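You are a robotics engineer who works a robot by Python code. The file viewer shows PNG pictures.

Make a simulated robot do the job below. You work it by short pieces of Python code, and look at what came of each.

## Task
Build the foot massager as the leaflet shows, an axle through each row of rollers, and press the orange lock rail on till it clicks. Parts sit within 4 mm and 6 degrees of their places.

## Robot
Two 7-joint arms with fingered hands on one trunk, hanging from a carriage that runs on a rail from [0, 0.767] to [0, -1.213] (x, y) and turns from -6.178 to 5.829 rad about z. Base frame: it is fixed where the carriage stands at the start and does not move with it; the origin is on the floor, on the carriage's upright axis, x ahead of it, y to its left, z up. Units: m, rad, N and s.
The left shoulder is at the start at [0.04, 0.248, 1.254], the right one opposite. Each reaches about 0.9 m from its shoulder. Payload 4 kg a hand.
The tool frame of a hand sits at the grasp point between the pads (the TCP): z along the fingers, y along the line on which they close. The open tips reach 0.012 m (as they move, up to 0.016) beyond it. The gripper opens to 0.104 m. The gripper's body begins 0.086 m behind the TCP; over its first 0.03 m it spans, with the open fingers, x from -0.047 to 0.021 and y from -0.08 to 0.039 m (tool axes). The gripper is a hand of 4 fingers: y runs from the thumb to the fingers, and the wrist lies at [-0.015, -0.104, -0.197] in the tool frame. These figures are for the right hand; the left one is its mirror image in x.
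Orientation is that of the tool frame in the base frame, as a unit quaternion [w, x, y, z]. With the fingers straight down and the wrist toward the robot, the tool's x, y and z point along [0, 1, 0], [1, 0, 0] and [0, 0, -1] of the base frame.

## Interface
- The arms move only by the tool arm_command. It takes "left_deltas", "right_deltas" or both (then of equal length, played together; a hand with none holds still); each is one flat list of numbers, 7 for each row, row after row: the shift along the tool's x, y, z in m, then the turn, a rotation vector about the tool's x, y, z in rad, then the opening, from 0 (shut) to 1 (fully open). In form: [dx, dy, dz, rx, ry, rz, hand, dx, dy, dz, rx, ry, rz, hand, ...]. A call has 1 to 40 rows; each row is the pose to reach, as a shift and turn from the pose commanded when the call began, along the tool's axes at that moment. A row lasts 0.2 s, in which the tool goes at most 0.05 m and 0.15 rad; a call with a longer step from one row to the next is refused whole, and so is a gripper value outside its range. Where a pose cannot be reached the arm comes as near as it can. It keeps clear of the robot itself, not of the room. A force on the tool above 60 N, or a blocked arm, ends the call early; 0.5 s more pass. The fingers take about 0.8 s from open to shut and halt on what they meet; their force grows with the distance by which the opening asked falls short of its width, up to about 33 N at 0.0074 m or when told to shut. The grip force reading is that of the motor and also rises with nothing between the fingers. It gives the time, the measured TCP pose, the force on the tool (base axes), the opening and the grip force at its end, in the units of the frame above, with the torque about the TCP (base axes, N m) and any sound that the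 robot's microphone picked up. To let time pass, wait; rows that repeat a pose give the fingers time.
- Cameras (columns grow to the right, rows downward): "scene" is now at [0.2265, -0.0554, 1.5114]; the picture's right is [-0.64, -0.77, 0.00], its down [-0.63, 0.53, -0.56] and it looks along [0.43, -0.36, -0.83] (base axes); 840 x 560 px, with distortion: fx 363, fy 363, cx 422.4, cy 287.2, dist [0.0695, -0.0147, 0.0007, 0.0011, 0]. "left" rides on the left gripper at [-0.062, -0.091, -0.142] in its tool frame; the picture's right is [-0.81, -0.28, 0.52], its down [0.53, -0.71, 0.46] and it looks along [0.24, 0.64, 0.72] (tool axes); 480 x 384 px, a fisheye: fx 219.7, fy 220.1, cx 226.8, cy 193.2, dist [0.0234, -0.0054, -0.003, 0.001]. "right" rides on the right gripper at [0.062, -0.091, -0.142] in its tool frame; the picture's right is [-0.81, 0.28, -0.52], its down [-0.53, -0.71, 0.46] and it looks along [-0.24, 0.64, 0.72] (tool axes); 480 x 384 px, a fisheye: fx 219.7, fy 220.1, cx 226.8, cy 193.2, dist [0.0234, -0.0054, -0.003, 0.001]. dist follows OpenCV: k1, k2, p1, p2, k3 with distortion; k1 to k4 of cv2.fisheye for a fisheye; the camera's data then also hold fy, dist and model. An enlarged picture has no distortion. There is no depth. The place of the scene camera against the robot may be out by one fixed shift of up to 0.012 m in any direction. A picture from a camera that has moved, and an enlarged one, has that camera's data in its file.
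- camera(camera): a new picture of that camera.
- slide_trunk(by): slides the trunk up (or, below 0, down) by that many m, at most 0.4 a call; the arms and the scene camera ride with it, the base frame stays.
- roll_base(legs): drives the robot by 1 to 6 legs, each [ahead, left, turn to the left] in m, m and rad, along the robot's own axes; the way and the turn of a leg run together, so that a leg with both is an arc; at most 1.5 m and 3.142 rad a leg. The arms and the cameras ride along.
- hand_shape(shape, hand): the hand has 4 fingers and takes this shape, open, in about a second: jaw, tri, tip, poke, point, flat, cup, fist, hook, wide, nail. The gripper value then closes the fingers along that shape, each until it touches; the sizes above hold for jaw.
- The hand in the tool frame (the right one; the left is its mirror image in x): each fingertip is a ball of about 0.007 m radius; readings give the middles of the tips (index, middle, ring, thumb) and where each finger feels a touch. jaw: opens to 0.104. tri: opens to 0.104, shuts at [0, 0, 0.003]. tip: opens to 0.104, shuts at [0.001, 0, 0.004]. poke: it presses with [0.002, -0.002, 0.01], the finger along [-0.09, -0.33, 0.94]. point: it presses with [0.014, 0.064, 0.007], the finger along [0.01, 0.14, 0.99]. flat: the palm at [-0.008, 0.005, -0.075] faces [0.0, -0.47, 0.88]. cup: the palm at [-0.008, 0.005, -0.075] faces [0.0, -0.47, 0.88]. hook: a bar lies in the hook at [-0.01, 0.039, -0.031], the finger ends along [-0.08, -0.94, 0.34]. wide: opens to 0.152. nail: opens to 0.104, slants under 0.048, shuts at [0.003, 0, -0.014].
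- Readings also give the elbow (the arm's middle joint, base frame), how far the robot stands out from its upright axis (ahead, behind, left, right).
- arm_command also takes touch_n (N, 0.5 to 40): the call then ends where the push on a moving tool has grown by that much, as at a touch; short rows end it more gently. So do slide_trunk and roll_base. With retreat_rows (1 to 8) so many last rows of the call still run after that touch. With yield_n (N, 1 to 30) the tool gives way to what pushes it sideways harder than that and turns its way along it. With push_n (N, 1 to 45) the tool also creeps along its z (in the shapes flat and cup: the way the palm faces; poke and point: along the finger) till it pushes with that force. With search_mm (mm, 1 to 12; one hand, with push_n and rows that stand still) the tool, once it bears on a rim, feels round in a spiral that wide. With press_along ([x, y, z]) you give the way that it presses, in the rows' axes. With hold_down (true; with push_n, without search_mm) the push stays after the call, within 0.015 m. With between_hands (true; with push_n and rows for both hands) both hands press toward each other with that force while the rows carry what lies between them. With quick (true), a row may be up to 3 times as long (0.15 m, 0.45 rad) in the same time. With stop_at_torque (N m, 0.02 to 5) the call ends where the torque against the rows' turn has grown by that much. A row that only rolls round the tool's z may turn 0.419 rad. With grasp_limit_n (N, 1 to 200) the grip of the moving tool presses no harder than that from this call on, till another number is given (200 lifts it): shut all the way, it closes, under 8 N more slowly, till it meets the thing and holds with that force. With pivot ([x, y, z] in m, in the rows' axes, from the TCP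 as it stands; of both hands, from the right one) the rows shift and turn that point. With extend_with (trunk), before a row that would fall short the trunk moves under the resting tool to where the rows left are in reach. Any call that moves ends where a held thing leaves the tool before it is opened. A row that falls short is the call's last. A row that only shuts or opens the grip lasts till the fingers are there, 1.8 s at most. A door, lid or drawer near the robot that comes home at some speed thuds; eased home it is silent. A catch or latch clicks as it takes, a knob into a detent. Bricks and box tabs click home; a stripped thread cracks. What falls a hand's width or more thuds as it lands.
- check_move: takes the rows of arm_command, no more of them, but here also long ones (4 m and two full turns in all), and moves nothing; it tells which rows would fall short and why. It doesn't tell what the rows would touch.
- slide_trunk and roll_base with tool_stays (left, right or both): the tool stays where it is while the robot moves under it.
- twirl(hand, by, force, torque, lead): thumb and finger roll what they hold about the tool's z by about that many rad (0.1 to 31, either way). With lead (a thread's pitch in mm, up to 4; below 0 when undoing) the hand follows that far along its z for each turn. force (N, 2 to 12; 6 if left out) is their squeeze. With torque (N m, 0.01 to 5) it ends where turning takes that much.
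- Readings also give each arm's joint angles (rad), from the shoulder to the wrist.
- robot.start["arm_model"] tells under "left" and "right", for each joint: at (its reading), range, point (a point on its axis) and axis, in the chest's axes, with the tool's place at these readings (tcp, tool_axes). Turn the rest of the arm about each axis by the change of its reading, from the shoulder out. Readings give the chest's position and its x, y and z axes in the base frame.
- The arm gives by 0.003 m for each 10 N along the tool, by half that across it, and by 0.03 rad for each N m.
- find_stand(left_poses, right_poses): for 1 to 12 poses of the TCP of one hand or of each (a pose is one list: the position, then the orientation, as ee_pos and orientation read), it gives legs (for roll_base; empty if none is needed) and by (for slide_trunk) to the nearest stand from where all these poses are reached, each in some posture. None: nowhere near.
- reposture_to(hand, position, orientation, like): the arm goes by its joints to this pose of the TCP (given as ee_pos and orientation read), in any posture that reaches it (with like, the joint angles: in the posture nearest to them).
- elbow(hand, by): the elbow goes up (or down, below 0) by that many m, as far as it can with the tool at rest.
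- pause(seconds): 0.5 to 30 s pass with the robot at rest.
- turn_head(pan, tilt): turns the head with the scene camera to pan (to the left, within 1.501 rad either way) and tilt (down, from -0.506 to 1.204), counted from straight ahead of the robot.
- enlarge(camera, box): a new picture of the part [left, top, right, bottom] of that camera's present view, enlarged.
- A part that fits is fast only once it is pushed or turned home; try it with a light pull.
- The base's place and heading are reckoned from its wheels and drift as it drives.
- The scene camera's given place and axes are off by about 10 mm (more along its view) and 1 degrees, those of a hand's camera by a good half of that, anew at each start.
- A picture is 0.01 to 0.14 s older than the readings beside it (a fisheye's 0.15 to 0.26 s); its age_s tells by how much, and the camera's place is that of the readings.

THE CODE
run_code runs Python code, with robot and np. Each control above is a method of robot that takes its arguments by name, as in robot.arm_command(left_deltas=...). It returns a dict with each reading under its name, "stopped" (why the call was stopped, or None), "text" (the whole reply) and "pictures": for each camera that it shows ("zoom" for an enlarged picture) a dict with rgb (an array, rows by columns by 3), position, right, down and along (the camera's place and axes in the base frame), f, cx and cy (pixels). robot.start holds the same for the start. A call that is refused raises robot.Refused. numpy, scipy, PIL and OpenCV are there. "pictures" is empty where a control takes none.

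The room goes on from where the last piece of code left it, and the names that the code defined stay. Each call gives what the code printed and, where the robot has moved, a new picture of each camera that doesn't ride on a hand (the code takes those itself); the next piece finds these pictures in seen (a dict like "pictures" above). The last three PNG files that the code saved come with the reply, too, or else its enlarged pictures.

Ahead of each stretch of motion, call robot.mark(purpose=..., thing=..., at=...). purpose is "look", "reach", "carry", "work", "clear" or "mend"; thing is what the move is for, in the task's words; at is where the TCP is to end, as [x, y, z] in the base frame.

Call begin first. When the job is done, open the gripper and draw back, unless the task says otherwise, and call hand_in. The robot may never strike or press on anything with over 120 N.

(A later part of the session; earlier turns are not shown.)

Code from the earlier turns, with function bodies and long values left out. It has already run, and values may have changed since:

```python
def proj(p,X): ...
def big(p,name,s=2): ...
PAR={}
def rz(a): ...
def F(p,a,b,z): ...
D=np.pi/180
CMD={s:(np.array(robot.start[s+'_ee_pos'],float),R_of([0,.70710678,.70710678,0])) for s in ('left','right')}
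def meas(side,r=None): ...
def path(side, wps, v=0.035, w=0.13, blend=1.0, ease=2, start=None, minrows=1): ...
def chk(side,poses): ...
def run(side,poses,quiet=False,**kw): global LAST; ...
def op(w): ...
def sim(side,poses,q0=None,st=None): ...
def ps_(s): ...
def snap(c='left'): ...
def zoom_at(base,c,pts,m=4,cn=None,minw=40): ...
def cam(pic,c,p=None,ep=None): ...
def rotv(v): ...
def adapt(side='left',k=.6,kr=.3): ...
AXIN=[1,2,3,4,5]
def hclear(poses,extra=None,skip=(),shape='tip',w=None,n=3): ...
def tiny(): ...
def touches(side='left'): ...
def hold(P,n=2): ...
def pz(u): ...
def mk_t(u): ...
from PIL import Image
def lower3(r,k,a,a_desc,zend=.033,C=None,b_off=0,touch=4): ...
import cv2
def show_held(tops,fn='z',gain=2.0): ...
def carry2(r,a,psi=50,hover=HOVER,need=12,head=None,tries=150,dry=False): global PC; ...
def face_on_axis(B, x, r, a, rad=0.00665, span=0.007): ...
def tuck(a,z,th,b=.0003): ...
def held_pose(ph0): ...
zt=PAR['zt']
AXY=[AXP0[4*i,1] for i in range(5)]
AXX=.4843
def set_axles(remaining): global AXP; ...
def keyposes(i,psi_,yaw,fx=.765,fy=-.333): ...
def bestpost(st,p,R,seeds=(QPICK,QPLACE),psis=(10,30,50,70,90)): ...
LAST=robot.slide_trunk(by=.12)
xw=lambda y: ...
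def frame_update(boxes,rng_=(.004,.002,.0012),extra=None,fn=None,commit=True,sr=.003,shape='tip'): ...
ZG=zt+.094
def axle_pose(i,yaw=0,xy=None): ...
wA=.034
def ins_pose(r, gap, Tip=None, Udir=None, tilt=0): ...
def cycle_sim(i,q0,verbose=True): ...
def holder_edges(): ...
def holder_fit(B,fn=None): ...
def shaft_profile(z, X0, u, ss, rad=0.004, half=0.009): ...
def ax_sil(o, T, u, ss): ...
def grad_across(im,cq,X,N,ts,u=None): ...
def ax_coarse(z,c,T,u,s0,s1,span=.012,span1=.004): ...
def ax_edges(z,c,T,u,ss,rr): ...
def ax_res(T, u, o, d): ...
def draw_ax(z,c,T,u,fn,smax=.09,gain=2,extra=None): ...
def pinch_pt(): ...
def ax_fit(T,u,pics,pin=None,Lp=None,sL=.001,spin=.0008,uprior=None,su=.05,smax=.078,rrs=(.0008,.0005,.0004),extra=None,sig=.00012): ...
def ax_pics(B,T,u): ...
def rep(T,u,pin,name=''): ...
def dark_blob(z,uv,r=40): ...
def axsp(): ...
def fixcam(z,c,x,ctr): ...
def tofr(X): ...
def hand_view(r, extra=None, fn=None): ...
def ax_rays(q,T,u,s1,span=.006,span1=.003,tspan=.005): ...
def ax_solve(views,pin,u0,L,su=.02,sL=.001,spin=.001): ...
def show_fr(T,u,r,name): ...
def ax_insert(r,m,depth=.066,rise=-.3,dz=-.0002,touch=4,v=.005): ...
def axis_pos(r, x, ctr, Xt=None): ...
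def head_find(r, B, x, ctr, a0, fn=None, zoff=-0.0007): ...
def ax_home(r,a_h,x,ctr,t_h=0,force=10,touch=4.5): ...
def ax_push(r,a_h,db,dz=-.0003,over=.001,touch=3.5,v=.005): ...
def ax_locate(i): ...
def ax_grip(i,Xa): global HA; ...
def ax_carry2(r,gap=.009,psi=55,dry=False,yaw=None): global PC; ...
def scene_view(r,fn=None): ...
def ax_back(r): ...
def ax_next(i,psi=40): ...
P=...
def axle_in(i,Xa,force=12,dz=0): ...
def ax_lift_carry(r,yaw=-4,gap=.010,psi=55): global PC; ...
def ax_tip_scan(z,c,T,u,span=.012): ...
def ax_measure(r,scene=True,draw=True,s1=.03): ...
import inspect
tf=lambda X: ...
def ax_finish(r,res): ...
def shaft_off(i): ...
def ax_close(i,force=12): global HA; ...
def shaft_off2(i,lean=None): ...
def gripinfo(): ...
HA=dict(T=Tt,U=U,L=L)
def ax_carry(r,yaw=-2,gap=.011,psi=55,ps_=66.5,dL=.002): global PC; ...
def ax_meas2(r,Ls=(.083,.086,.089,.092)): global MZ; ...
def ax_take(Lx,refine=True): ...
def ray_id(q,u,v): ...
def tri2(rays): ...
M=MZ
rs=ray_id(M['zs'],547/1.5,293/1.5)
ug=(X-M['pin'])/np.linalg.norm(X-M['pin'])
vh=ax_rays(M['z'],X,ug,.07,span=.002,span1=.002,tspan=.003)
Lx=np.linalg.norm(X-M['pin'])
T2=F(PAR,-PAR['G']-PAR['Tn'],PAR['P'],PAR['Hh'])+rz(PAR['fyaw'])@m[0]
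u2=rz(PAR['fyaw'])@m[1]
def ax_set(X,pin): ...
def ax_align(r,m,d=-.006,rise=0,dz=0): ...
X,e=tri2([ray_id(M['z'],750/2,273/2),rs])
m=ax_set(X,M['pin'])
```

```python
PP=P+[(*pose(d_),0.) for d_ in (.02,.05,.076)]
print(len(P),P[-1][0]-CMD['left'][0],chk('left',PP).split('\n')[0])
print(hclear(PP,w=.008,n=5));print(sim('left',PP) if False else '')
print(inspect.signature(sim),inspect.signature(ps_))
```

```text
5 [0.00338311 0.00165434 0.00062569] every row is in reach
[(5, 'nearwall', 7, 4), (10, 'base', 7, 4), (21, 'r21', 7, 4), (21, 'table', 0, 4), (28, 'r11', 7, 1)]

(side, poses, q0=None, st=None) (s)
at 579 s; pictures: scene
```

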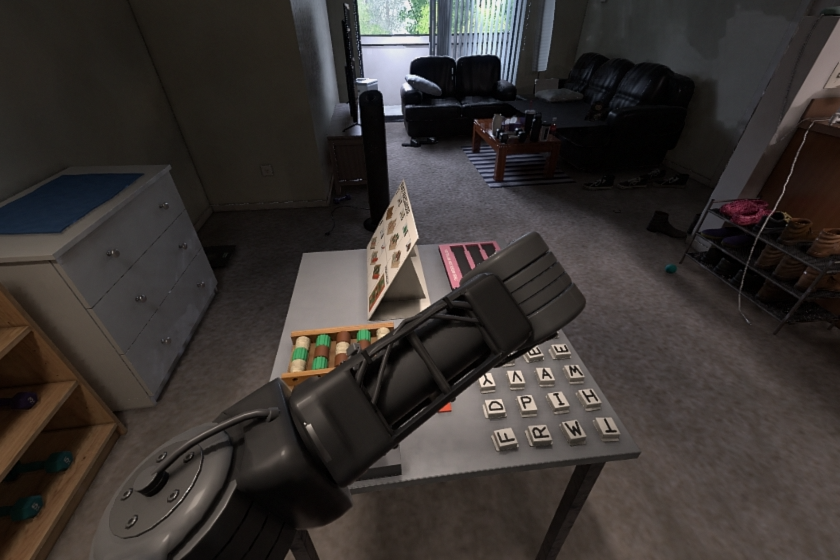

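```python
robot.mark(purpose='carry',thing='axle to row 2',at=P[-1][0].tolist())
ok=run('left',hold(P,2),touch_n=4);gripinfo()
def ax_look(r):
    global MZ
    p,R=meas('left');B,x,ctr=hand_view(r,extra=axsp());Ri=rotv(x[3:]).T;tf=lambda X:Ri@(X-ctr-x[:3])+ctr
    pin=tf(p+R@(HA['T']-HA['L']*HA['U']));u0=Ri@R@HA['U'];T0=pin+HA['L']*u0;show_fr(T0,u0,r,'expected')
    print('pin',((tofr(pin)-[-PAR['G']-PAR['Tn'],(3-r)*PAR['P'],PAR['Hh']])*1000).round(1),'L',HA['L'])
    z=fixcam(zoom_at(B,'left',np.array([p+R@(HA['T']+.012*HA['U']),p+R@(HA['T']-.075*HA['U'])]),m=8),'left',x,ctr);draw_ax(z,'id',T0,u0,'z',smax=.075,gain=1.4)
    S,xs,cs=scene_view(r);zs=fixcam(zoom_at(S,'scene',np.array([T0+.025*u0,T0-.04*u0]),m=10,cn='scene0'),'scene0',xs,cs);draw_ax(zs,'id',T0,u0,'s',smax=.05,gain=1.4)
    MZ=dict(pin=pin,u0=u0,zs=zs,z=z,R=R,Ri=Ri,r=r,T0=T0)
ax_look(2)
```

```text
t580.7 stop=None pos=[ 0.5986 -0.2693  0.7859] err=[ 1.6 -3.2  0.8] rerr=[ 0.2 -0.1 -0.1] F=[-0.2, -0.9, -0.9] w=0.0056 g=9.5 q=[1.965, 0.457, 2.234, 2.22, 0.4, 0.134, -1.229] el=[0.4231, -0.5611, 1.2497] chest=[-0.0004, -0.2639, 1.1578]
    ['left_touch: [[-0.0022, 0.004, 0.0017], -, -, [-0.0017, -0.0023, 0.0021]]', "left joints allow a turn about the tool's z of: [2.618, -4.538]"]
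tips [[-0.2, 8.2, 4.4], [-0.8, -9.3, 2.6]] touch [[-2.2, 4.0, 1.7], [-1.7, -2.3, 2.1]]
inside by [np.float64(3.3), np.float64(0.8)] sep 6.3 F [0.13, 0.54, -0.38]
hand: frame at [0.8 0.  2.1] turn [ 0.06  0.09 -0.09] sd [0.1 0.2 0.3] 538 0.09
expected tip from hole (a,b,z) [-8.9 -1.9 -0.4] yaw -0.1 rise 0.51
pin [-94.6  -1.8  -1.2] L 0.08575151500323207
scene: frame at [-0.1  7.1  2.3] turn [ 0.03 -0.01 -0.07] sd [2.3 1.1 2.6] 16 0.23
at 581 s; pictures: scene, z.png, s.png
```

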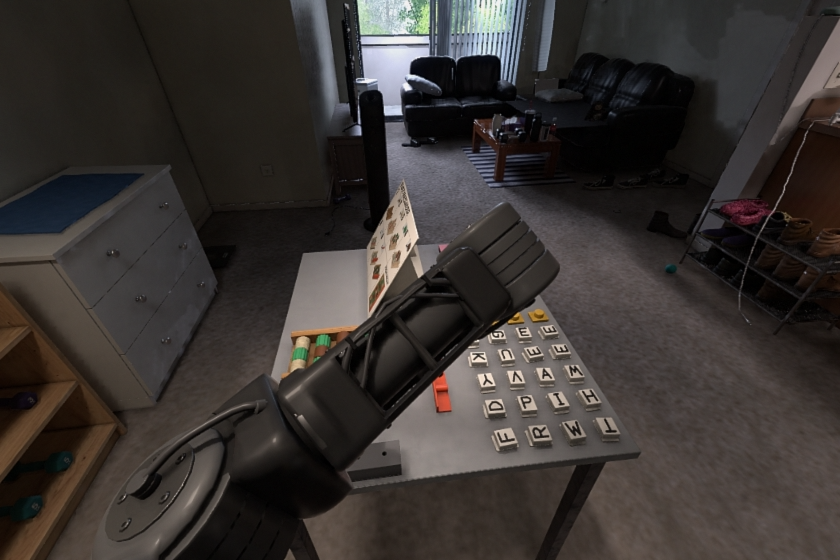

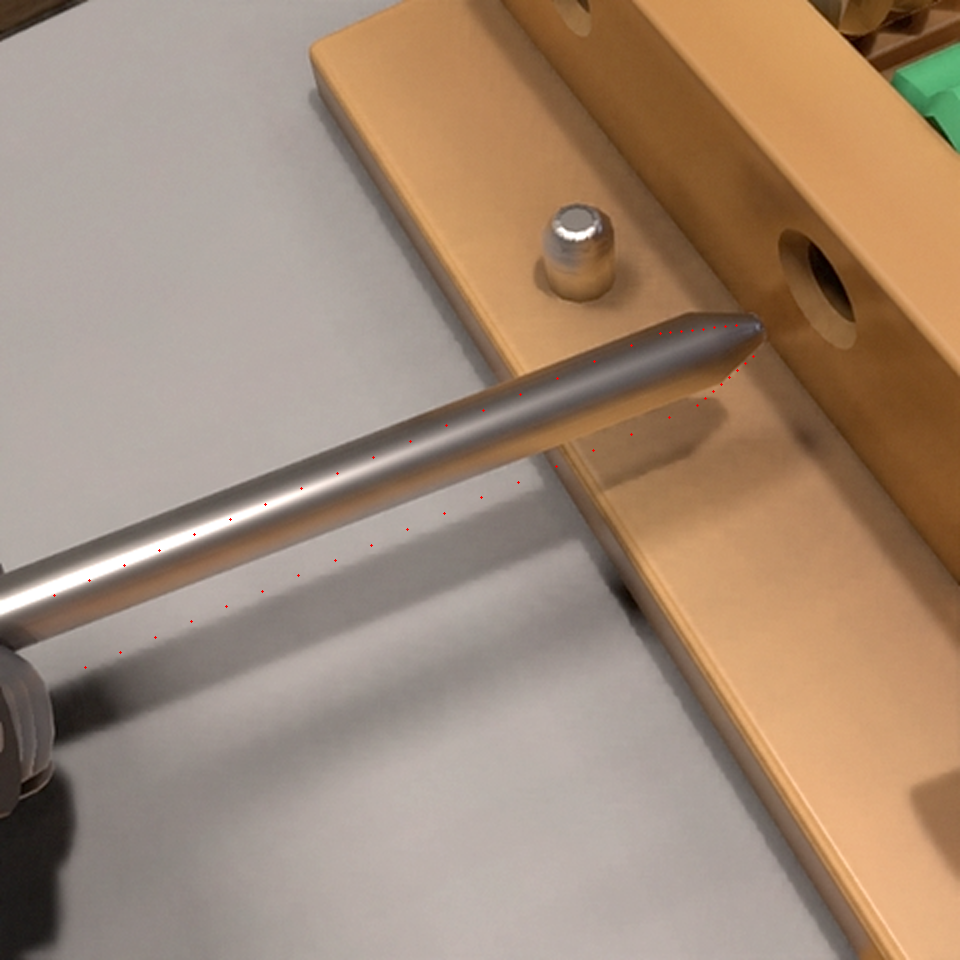

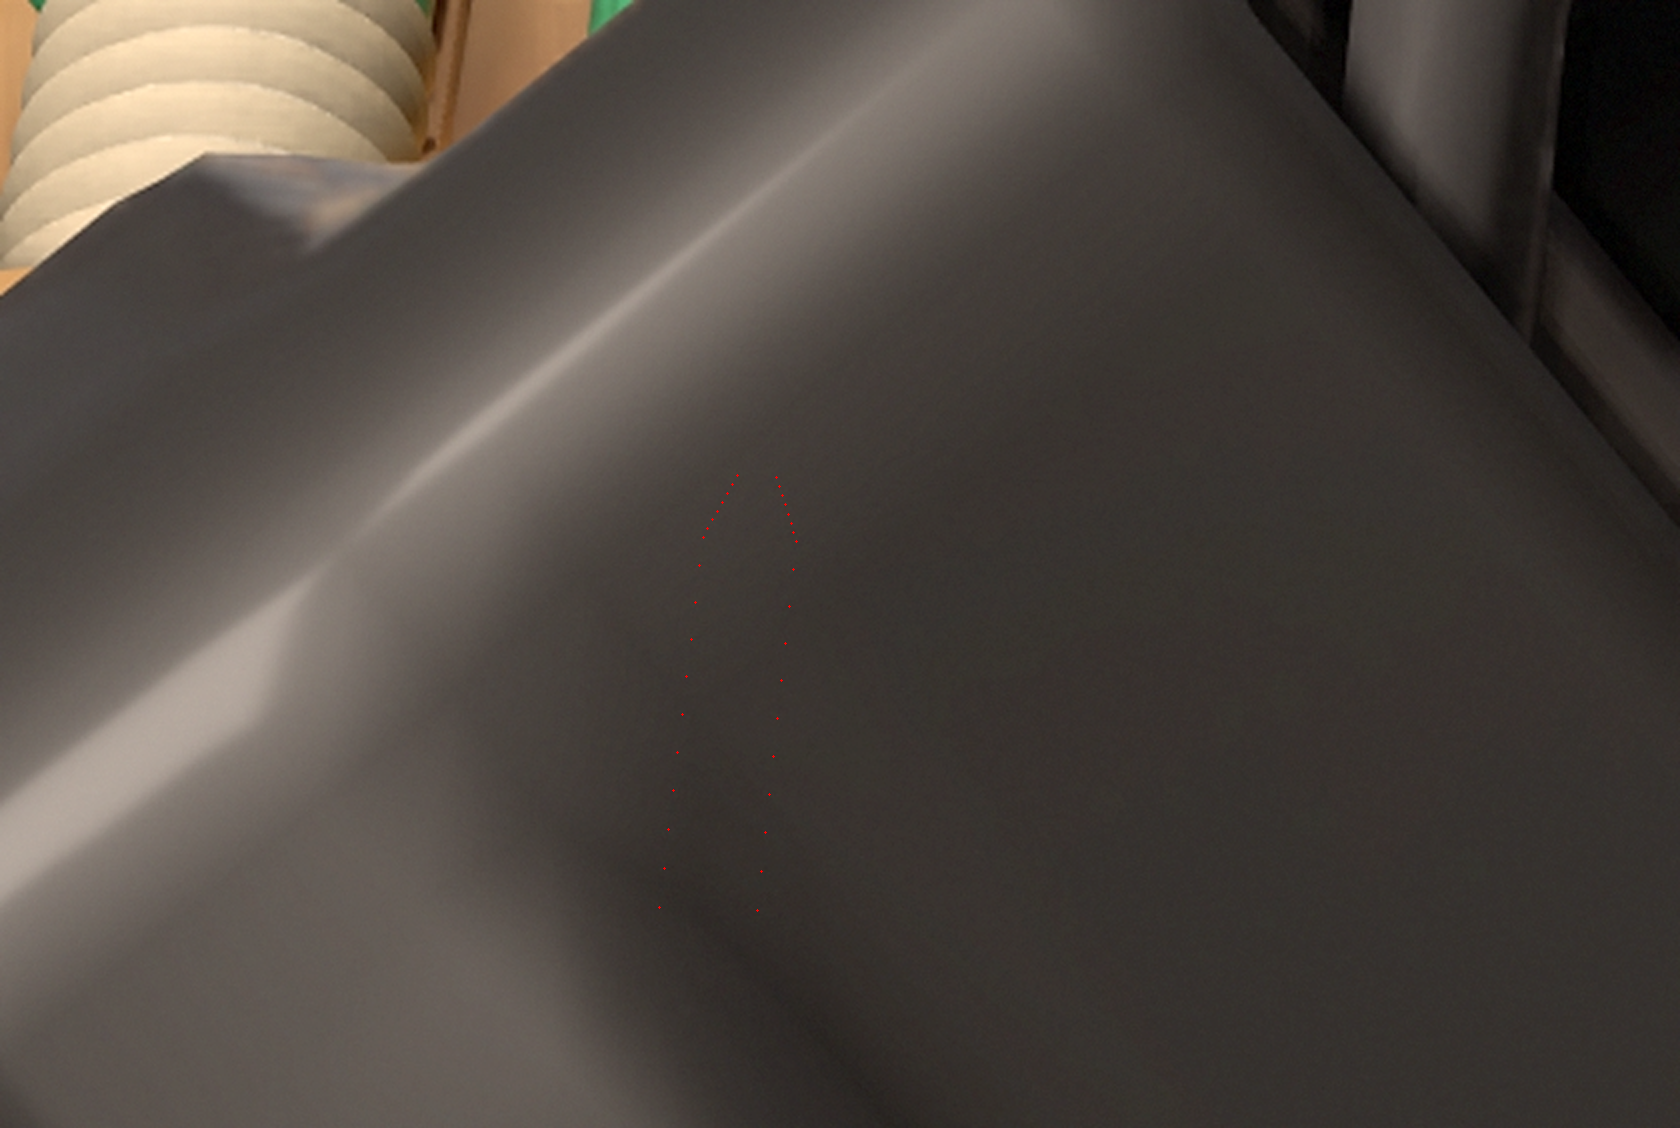

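```python
M=MZ;o,d=ray_id(M['z'],762/2,328/2);ny=M['Ri']@M['R'][:,1];X=o+d*((M['T0']-o)@ny)/(d@ny)
o2,d2=ray_id(M['z'],40/2,596/2);pin2=M['pin']+[0,.0012,0];X2=o2+d2*((pin2-o2)@ny)/(d2@ny);u2=(X-X2)/np.linalg.norm(X-X2)
print(np.linalg.norm(X-M['pin']));m=show_fr(X,u2,2,'now');show_fr(X2,u2,2,'rear')
draw_ax(M['z'],'id',X,u2,'z',smax=.075,gain=1.4)
```

```text
0.08763961444866629
now tip from hole (a,b,z) [-7.  -1.9  0.3] yaw -1.12 rise -3.61
rear tip from hole (a,b,z) [-83.7  -0.4   5.2] yaw -1.12 rise -3.61
at 581 s; pictures: z.png
```

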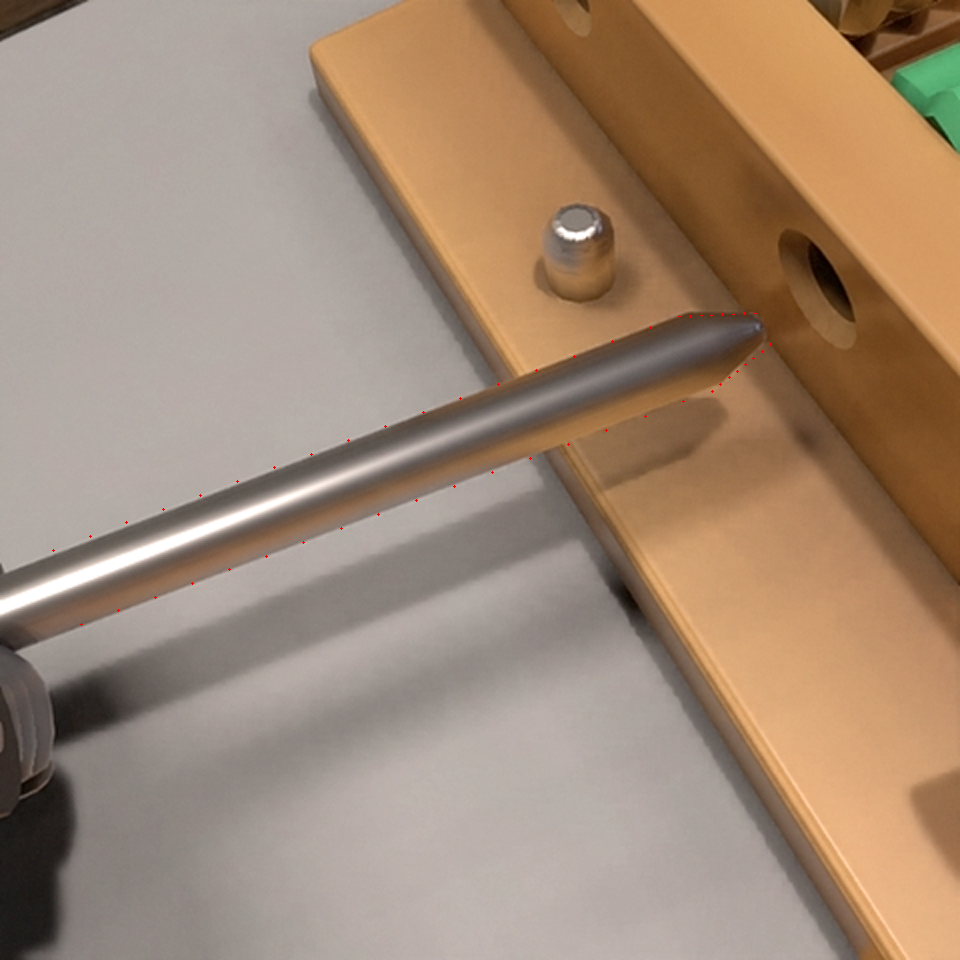

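```python
l=np.array([-.007,-.0019,.0005]);v=np.array([1,np.tan(-2*D),np.tan(-1.3*D)]);v/=np.linalg.norm(v)
ptl=HA['T']-HA['L']*HA['U'];HA['L']=.0874;HA['U']=M['R'].T@M['Ri'].T@rz(PAR['fyaw'])@v;HA['T']=ptl+HA['L']*HA['U']
ok=ax_insert(2,(l,v),depth=.077);print(ok)
B=snap();big(B,'l')
```

```text
t585.7 stop=None pos=[ 0.6811 -0.268   0.7831] err=[ 0.3 -1.3  0.6] rerr=[ 0.1 -0.1  0.1] F=[0.1, 0.1, -2.0] w=0.0061 g=10.1 q=[1.897, 0.564, 2.161, 1.95, 0.419, 0.316, -1.278] el=[0.4501, -0.5442, 1.2273] chest=[-0.0002, -0.2655, 1.1583]
    ['left_touch: [[-0.0016, 0.003, 0.0021], -, -, [-0.0013, -0.0047, 0.0012]]', "left joints allow a turn about the tool's z of: [3.491, -4.363]"]
[-0.66, -0.21, -1.93] [0.0, -0.01, 0.0] [[-0.0007, 0.0081, 0.0029], [0.0088, -0.0026, -0.0591], [0.0244, -0.0041, -0.0654], [0.0001, -0.0095, 0.0021]]
True
at 586 s; pictures: scene, l.png
```

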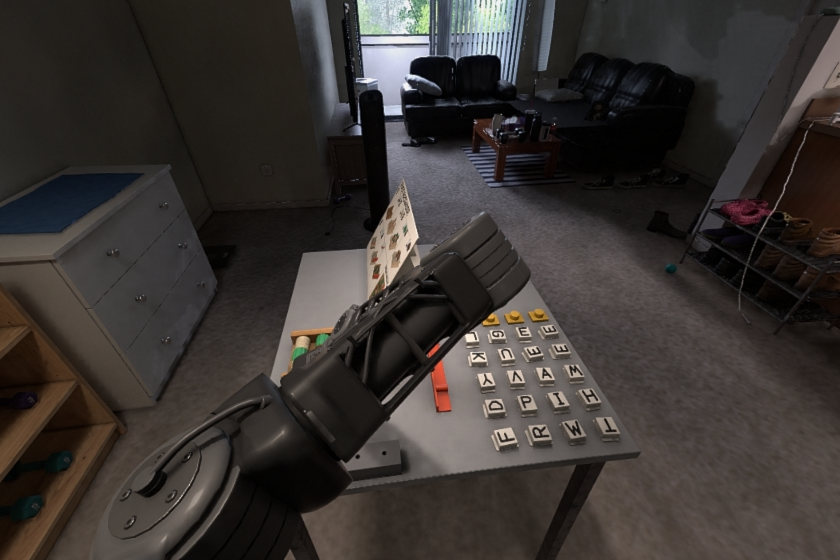

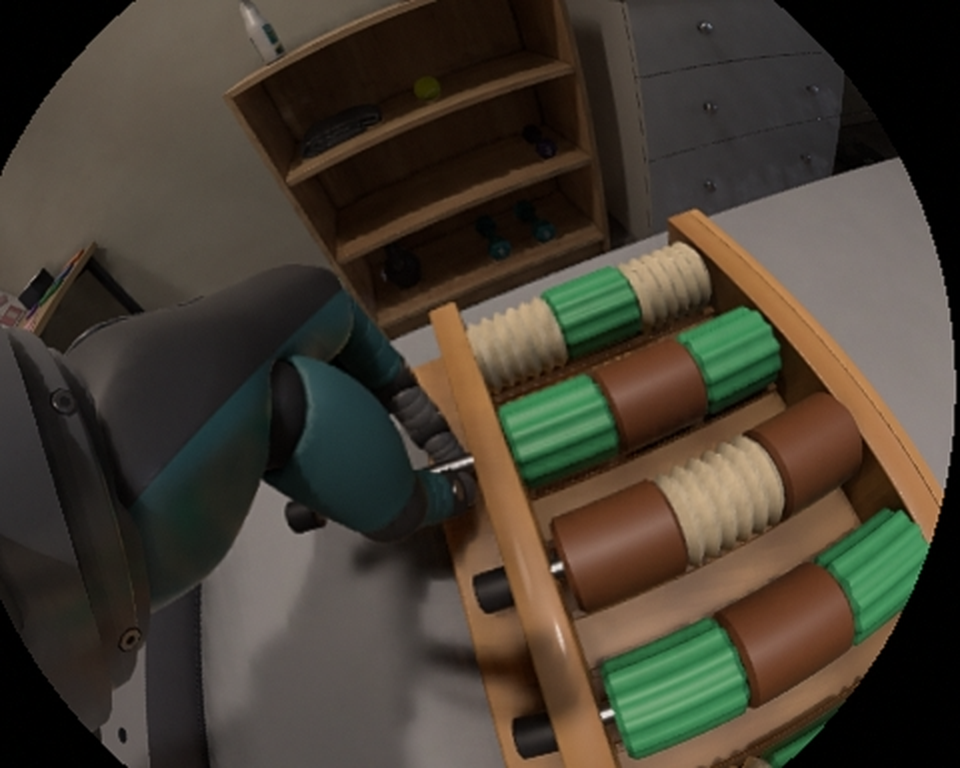

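```python
def ax_back(r,lean=22,w=.027):
    B,x,ctr=hand_view(r,extra=axsp());l=axis_pos(r,x,ctr,pinch_pt());depth=HA['L']+l[0];print('pinch',(l*1000).round(1),'depth',round(depth*1000,1))
    if depth<.068: print('!! shallow');return None
    pc,Rc=CMD['left'];pt=np.array([-.001,-.001,.003]);l0=axis_pos(r,x,ctr,pt);a0=depth-.1465;tgt=np.array([a0-.008-.002,-.0005,-.002]);Rz=rz(PAR['fyaw'])
    cur=np.degrees(np.arcsin(Rc[:,2]@Rz[:,0]));R2=rotv(-Rz[:,1]*(lean-cur)*D)@Rc;print('lean',round(cur,1),'->',round(np.degrees(np.arcsin(R2[:,2]@Rz[:,0])),1))
    p2=pc+Rc@pt+Rz@(tgt-l0)-R2@pt
    run('left',[(pc,Rc,op(w))],quiet=True)
    robot.mark(purpose='reach',thing='axle head',at=p2.tolist())
    if not run('left',hold(path('left',[(p2,R2,op(w+.003))],v=.018,w=.05,blend=.6),1)): return None
    B,x,ctr=hand_view(r);big(B,'l');a_h,t_h,_=head_find(r,B,x,ctr,a0,fn='z');print('pinch',(axis_pos(r,x,ctr,pt)*1000).round(1));return a_h,t_h,x,ctr
res=ax_back(2)
```

```text
hand: frame at [ 0.6 -0.2  0.6] turn [-0.   -0.12 -0.11] sd [0.1 0.3 0.3] 305 0.08
pinch [-11.6  -0.5  -2. ] depth 75.8
lean 13.1 -> 22.0
t588.3 stop=None pos=[ 0.6122 -0.2681  0.7847] err=[ 0.7 -1.1  1.1] rerr=[-0.2 -0.1 -0.1] F=[0.1, -0.3, -0.5] w=0.0311 g=0.1 q=[1.892, 0.417, 2.281, 2.238, 0.518, 0.016, -1.145] el=[0.4088, -0.572, 1.23] chest=[0.0001, -0.2654, 1.1583]
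    ["left joints allow a turn about the tool's z of: [5.934, -4.363]"]
hand: frame at [-2.6 -0.1  1.6] turn [-0.04 -0.24  0.  ] sd [0.1 0.2 0.2] 572 0.08
head underside at -70.1 across 1.1 score 0.39
pinch [-77.   -0.4  -2.2]
at 588 s; pictures: scene, l.png, z.png
```

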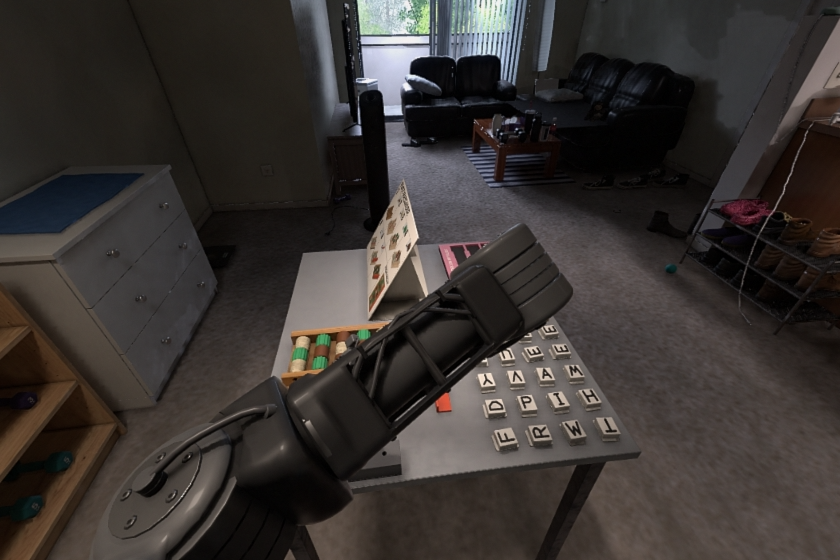

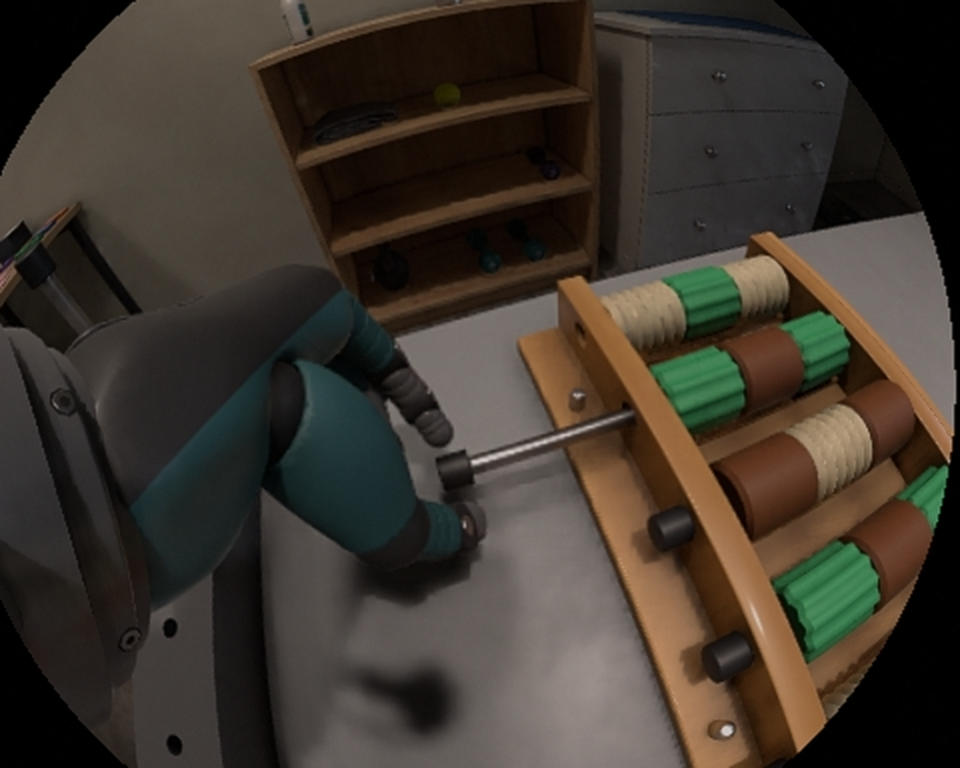

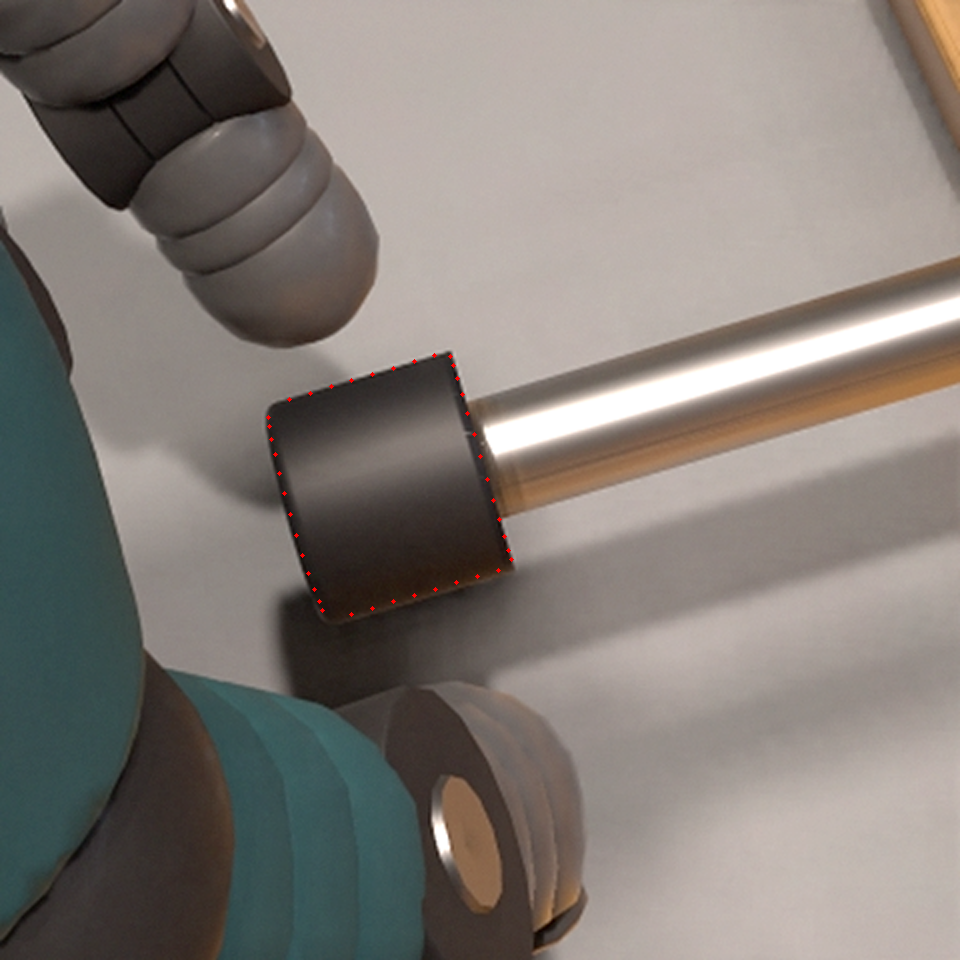

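```python
def ax_finish2(r,res):
    pc,Rc=CMD['left'];run('left',[(pc,Rc,0.)],grasp_limit_n=10);print(LAST['left_fingertips'])
    B,x,ctr=hand_view(r);a2,t2,_=head_find(r,B,x,ctr,res[0]);l=axis_pos(r,x,ctr,pinch_pt());print('pinch',(l*1000).round(1))
    if len(touches())!=2 or not .008<LAST['left_width']<.0155: print('!! odd grip');return None
    out=ax_push(r,a2,float(np.clip(-.0004-.6*l[1],-.002,.002)),dz=float(np.clip(-.0003-.5*(l[2]+.0018),-.002,.001)),touch=4.5)
    head_find(r,*out[1:4],-.001,fn='z');return out
out=ax_finish2(2,res)
```

```text
t590.0 stop=None pos=[ 0.6124 -0.2682  0.7847] err=[ 0.9 -1.2  1.1] rerr=[-0.2 -0.  -0.1] F=[0.6, -0.3, 0.2] w=0.0109 g=10.3 q=[1.892, 0.417, 2.279, 2.236, 0.517, 0.017, -1.147] el=[0.4088, -0.572, 1.23] chest=[0.0001, -0.2655, 1.1583]
    ['left_touch: [[0.0001, 0.0057, 0.0035], -, -, [-0.0002, -0.0086, 0.0029]]', "left joints allow a turn about the tool's z of: [5.934, -4.363]"]
[[-0.0012, 0.011, 0.0043], [0.0084, -0.0026, -0.0526], [0.0244, -0.0076, -0.0599], [-0.0002, -0.0135, 0.0027]]
hand: frame at [-0.1 -0.1  1.2] turn [ 0.02 -0.06 -0.13] sd [0.1 0.2 0.2] 577 0.08
head underside at -70.0 across -0.5 score 0.28
pinch [-80.1  -1.1  -2.6]
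t594.0 stop=None pos=[ 0.6828 -0.268   0.785 ] err=[ 0.4 -1.8  1.2] rerr=[-0.2 -0.  -0.1] F=[-2.2, 0.0, 0.7] w=0.0105 g=10.2 q=[1.855, 0.515, 2.201, 2.026, 0.459, 0.147, -1.171] el=[0.4372, -0.5592, 1.2199] chest=[-0.0003, -0.2656, 1.1583]
    ['left_touch: [[0.0005, 0.0052, 0.0043], -, -, [-0.0005, -0.0083, 0.0027]]', "left joints allow a turn about the tool's z of: [5.76, -4.363]"]
[-1.82, -0.31, 0.61]
hand: frame at [-0.7  0.4  0.8] turn [ 0.05 -0.17 -0.1 ] sd [0.1 0.3 0.3] 461 0.07
pinch [-9.1 -1.9 -2.3]
head underside at -0.5 across 0.3 score 0.29
at 594 s; pictures: scene, l.png, z.png
```

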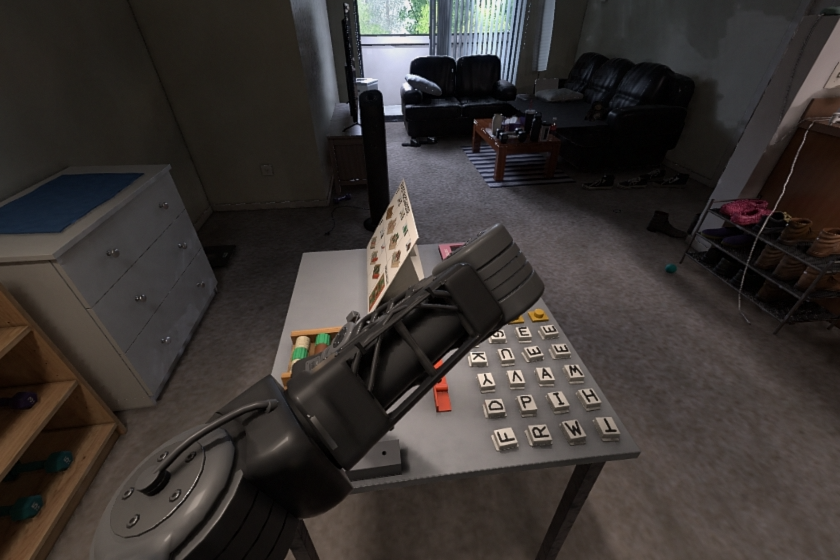

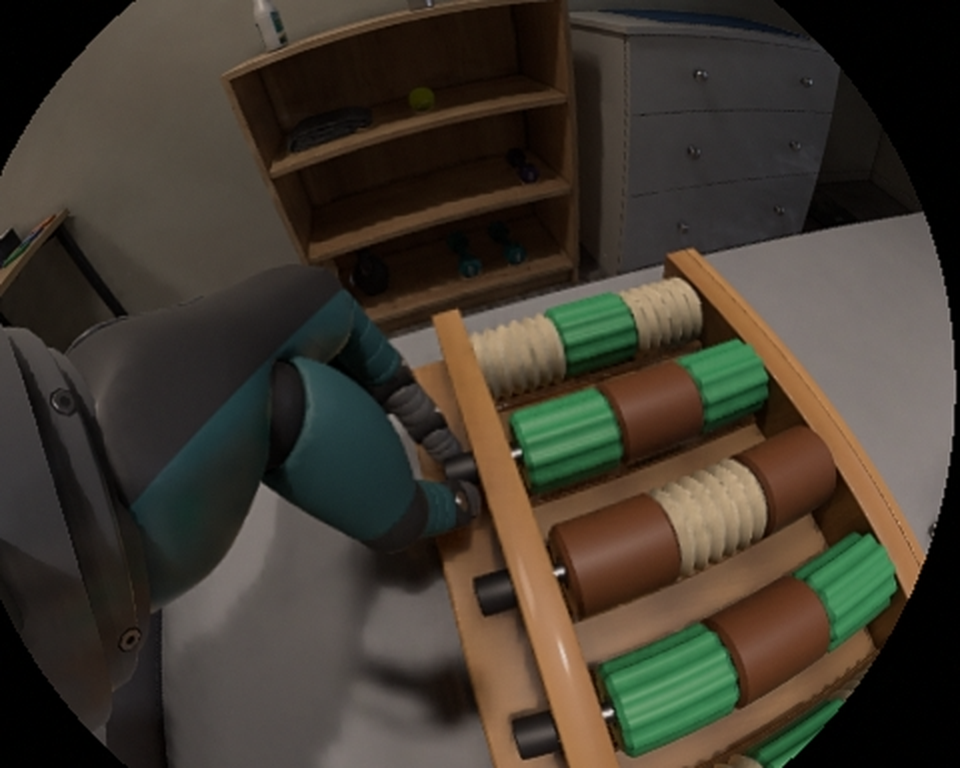

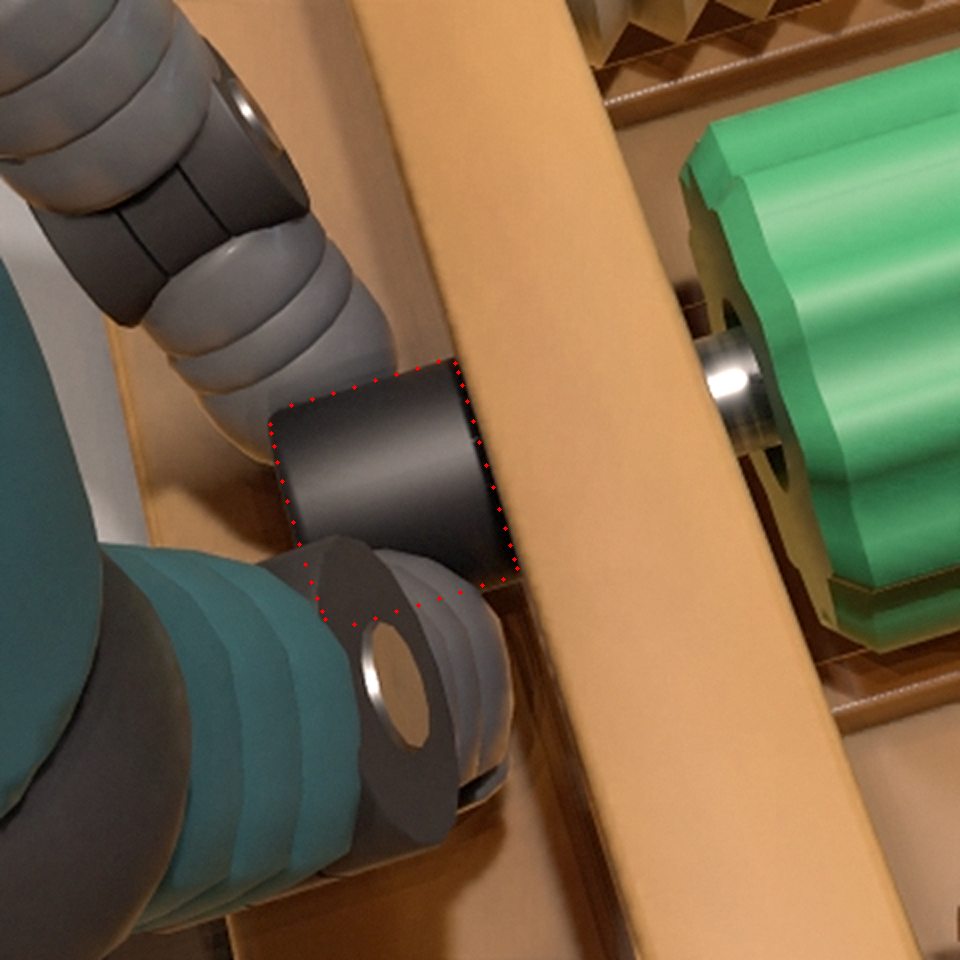

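```python
print(ZG-zt);ZG+=.004
Xa=ax_next(0);print(Xa)
```

```text
0.09399999999999997
[]
plan 0.93 [0. 0. 0. 0. 0. 0. 0. 0. 0. 0.] 17 rows psi 37 {'e': np.float64(0.0001), 'm': 0.38, 'c': 0.154, 'q': array([ 2.12,  0.9 ,  2.08,  1.78, -0.09,  1.29, -1.93]), 'el': array([ 0.52, -0.46,  1.24]), 'dq': 0.1}
[(12, 'ax1', 13, 4), (32, 'nearwall', 0, 4), (42, 'base', 0, 4)] every row is in reach
t599.4 stop=None pos=[ 0.5066 -0.2108  0.8593] err=[1.  0.3 0.6] rerr=[ 0.2 -0.2  0.1] F=[-0.4, -0.1, -0.3] w=0.0333 g=0.1 q=[2.091, 0.885, 2.093, 1.773, -0.065, 1.293, -1.943] el=[0.5205, -0.4573, 1.2362] chest=[0.0, -0.2655, 1.1582]
    ["left joints allow a turn about the tool's z of: [1.222, -1.047]"]
holder seen at [ 0.   2.3 -0.2] turn [0.11 0.02 0.43] sd [0.7 0.8 0.3] 227 0.04
axle at [ 0.4843 -0.2098  0.7906] shaft offset [-0.5 -0.9] 0.03
[ 0.48385315 -0.2107134   0.79062329]
at 599 s; pictures: scene, l.png
```

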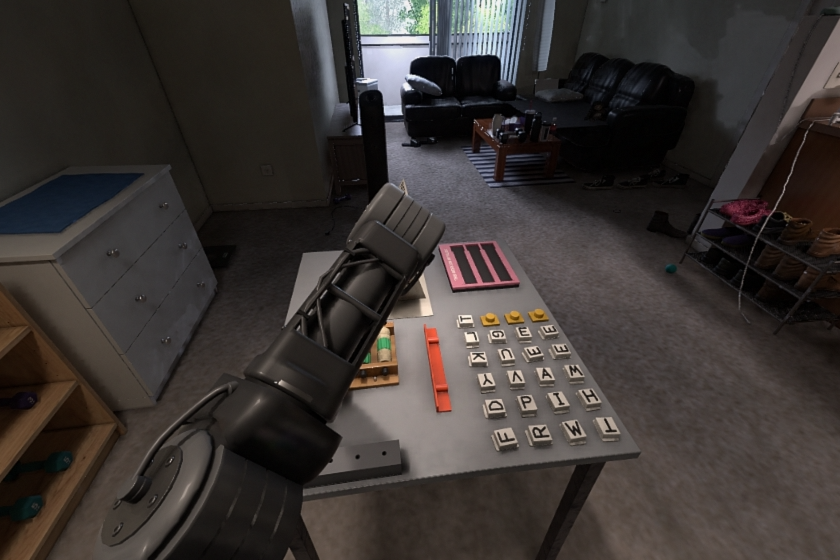

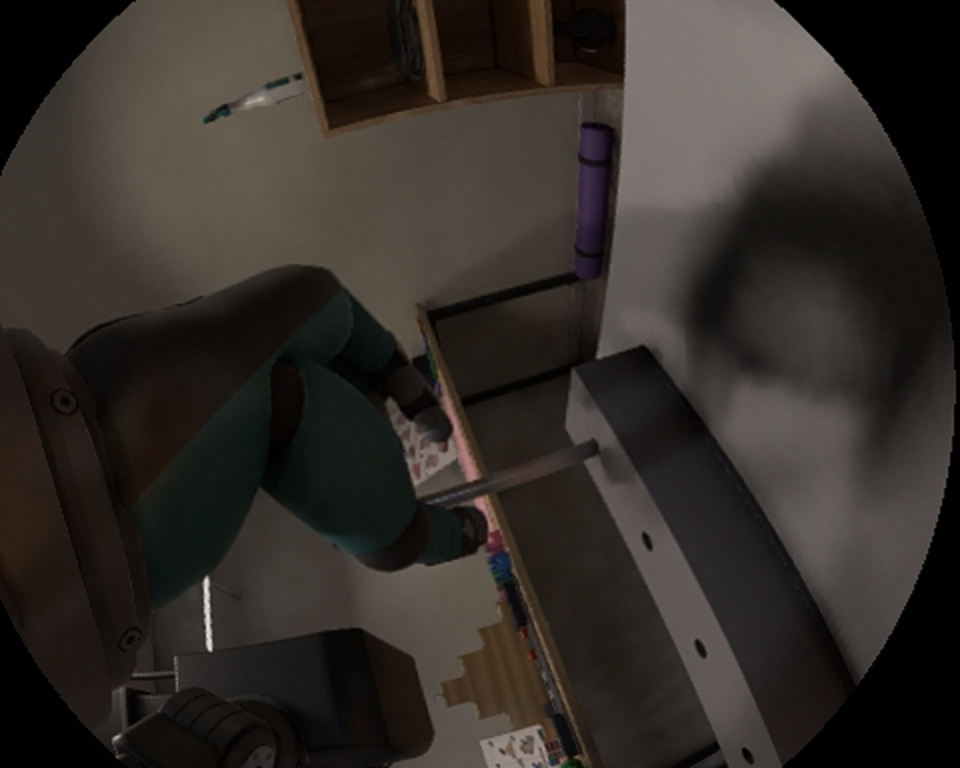

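```python
pk,Rk=axle_pose(0,xy=Xa[:2]);pk=pk+.002*Rk[:,2]+[0,0,Xa[2]-zt-.04];p,R=meas('left');pc,Rc=CMD['left'];e=p-pc
ok=run('left',hold(path('left',[(pk-.6*e,Rk,op(wA))],v=.009,blend=.6),1))
pp,dy,perp=shaft_off2(0)
```

```text
t600.5 stop=None pos=[ 0.4866 -0.2119  0.8477] err=[ 2.  -2.  -1.2] rerr=[ 0.2 -0.2  0.1] F=[0.7, 0.8, -0.2] w=0.0333 g=0.1 q=[2.086, 0.881, 2.124, 1.827, -0.061, 1.241, -1.915] el=[0.517, -0.46, 1.2347] chest=[0.0, -0.2655, 1.1582]
    ["left joints allow a turn about the tool's z of: [1.222, -1.222]"]
holder seen at [-0.6  2.5 -2.2] turn [0.06 0.02 0.24] sd [0.6 0.8 0.3] 215 0.04
holder seen at [-0.6  2.5 -2.2] turn [0.06 0.02 0.22] sd [0.6 0.8 0.3] 214 0.04
axle at [ 0.4836 -0.2096  0.7886] shaft offset [-0.3 -0.6] 0.03
lean [-0.4 -0.6] shaft in tool [0.  1.7 3.6] perp 3.3 dy 2.7
at 601 s; pictures: scene, l.png
```

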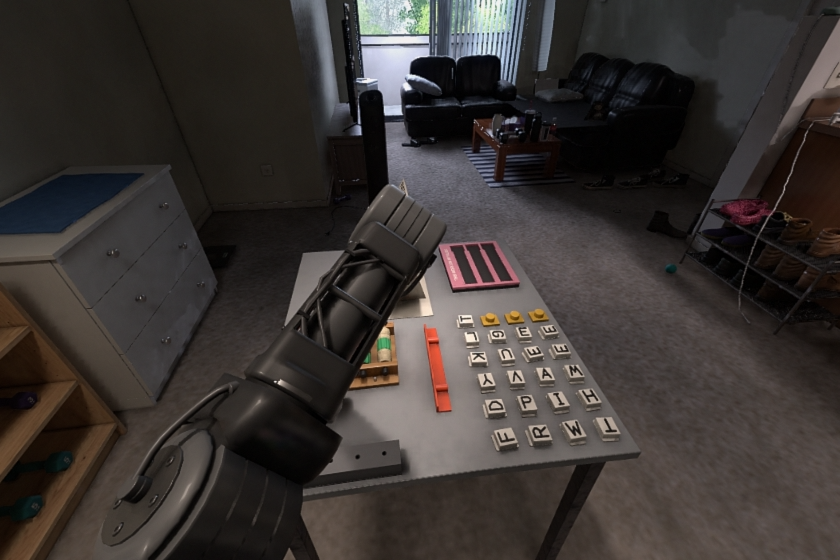

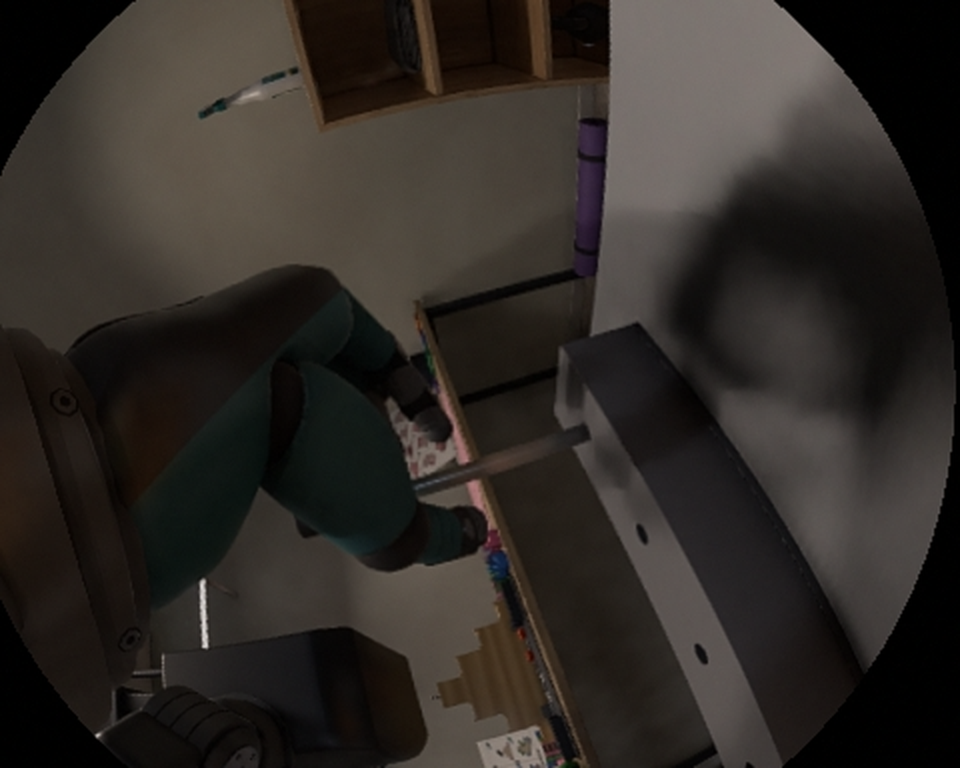

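```python
pc,Rc=CMD['left'];run('left',[(pc,Rc,0.)]*3,grasp_limit_n=6);gripinfo();tiny()
```

```text
t602.8 stop=None pos=[ 0.4867 -0.2117  0.8479] err=[ 2.1 -1.8 -1. ] rerr=[ 0.2 -0.2  0.1] F=[0.6, 0.6, -1.1] w=0.0036 g=5.6 q=[2.084, 0.881, 2.122, 1.826, -0.061, 1.241, -1.915] el=[0.517, -0.46, 1.2347] chest=[0.0, -0.2655, 1.1583]
    ['left_touch: [[-0.0021, 0.0019, 0.004], -, -, [0.0001, -0.0066, 0.0015]]', "left joints allow a turn about the tool's z of: [1.222, -1.222]"]
tips [[-2.3, 7.9, 4.9], [-0.1, -12.3, 2.8]] touch [[-2.1, 1.9, 4.0], [0.1, -6.6, 1.5]]
inside by [np.float64(0.7), np.float64(1.1)] sep 9.1 F [-0.11, 0.19, -0.08]
at 603 s; pictures: scene, t.png
```

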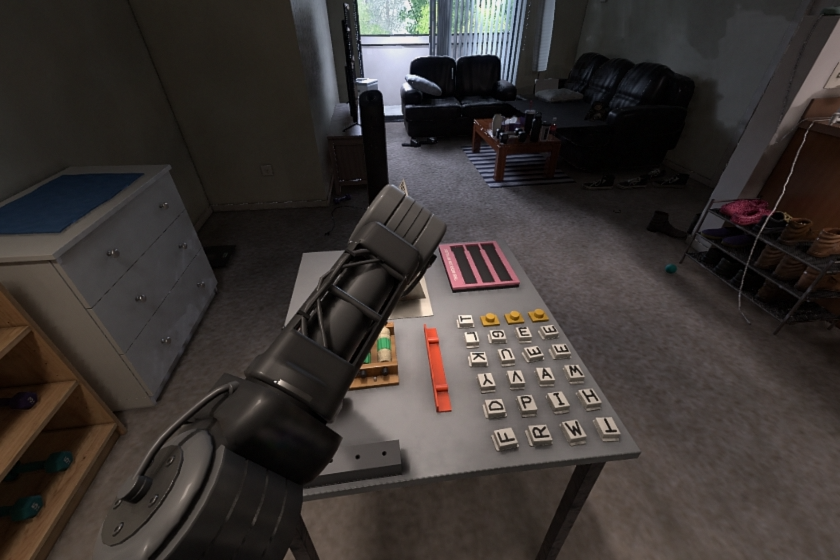

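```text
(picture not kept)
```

```python
B=snap();x,ctr=holder_fit(B);p,R=meas('left');pt=pinch_pt()
Xb=(np.array([AXX,AXY[0],zt+.006])-ctr)@rotv(x[3:]).T+ctr+x[:3];Tt=R.T@(Xb-p);L=float(np.linalg.norm(Tt-pt));U=(Tt-pt)/L
print('L',round(L*1000,1),'psi',round(np.degrees(np.arctan2(-U[0],U[2])),1),'yaw',round(np.degrees(np.arcsin(U[1])),1))
HA=dict(T=Tt,U=U,L=L);AXIN.remove(1);set_axles([]);adapt(k=.6,kr=.5)
pc,Rc=CMD['left'];robot.mark(purpose='carry',thing='axle to row 1',at=ins_pose(1,.010)[0].tolist())
ok=run('left',hold(path('left',[(pc+[0,.002,.002],Rc),(pc+[0,.0025,.024],Rc)],v=.007,blend=.5),1),touch_n=6,grasp_limit_n=11);gripinfo()
tt=touches();ft=np.array(LAST['left_fingertips'])[[0,3]]
if ok and len(tt)==2 and abs(np.mean([(f-t)@perp for f,t in zip(ft,tt)])-.0006)<.0018 and LAST['left_width']>.0025:
    ok=ax_carry(1,dL=0,ps_=68);print(ok);gripinfo()
    if ok: ax_look(1)
else: B=snap();big(B,'l')
```

```text
holder seen at [ 1.2  2.3 -0.2] turn [0.05 0.02 0.22] sd [0.6 0.7 0.3] 213 0.04
L 89.3 psi 65.4 yaw 2.6
t604.3 stop=None pos=[ 0.4848 -0.2089  0.8732] err=[-1.1 -0.4  0.9] rerr=[ 0.1 -0.2  0.1] F=[0.1, 0.0, -0.6] w=0.0009 g=11.3 q=[2.126, 0.829, 2.049, 1.874, -0.056, 1.25, -1.96] el=[0.51, -0.4629, 1.2489] chest=[0.0, -0.2655, 1.1582]
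    ['left_touch: [[-0.0045, 0.002, 0.0036], -, -, [-0.0025, -0.0048, 0.002]]', "left joints allow a turn about the tool's z of: [1.047, -1.222]"]
tips [[-2.9, 5.8, 5.8], [-1.0, -10.7, 3.5]] touch [[-4.5, 2.0, 3.6], [-2.5, -4.8, 2.0]]
inside by [np.float64(2.7), np.float64(2.0)] sep 7.3 F None
at 604 s; pictures: scene, l.png
```

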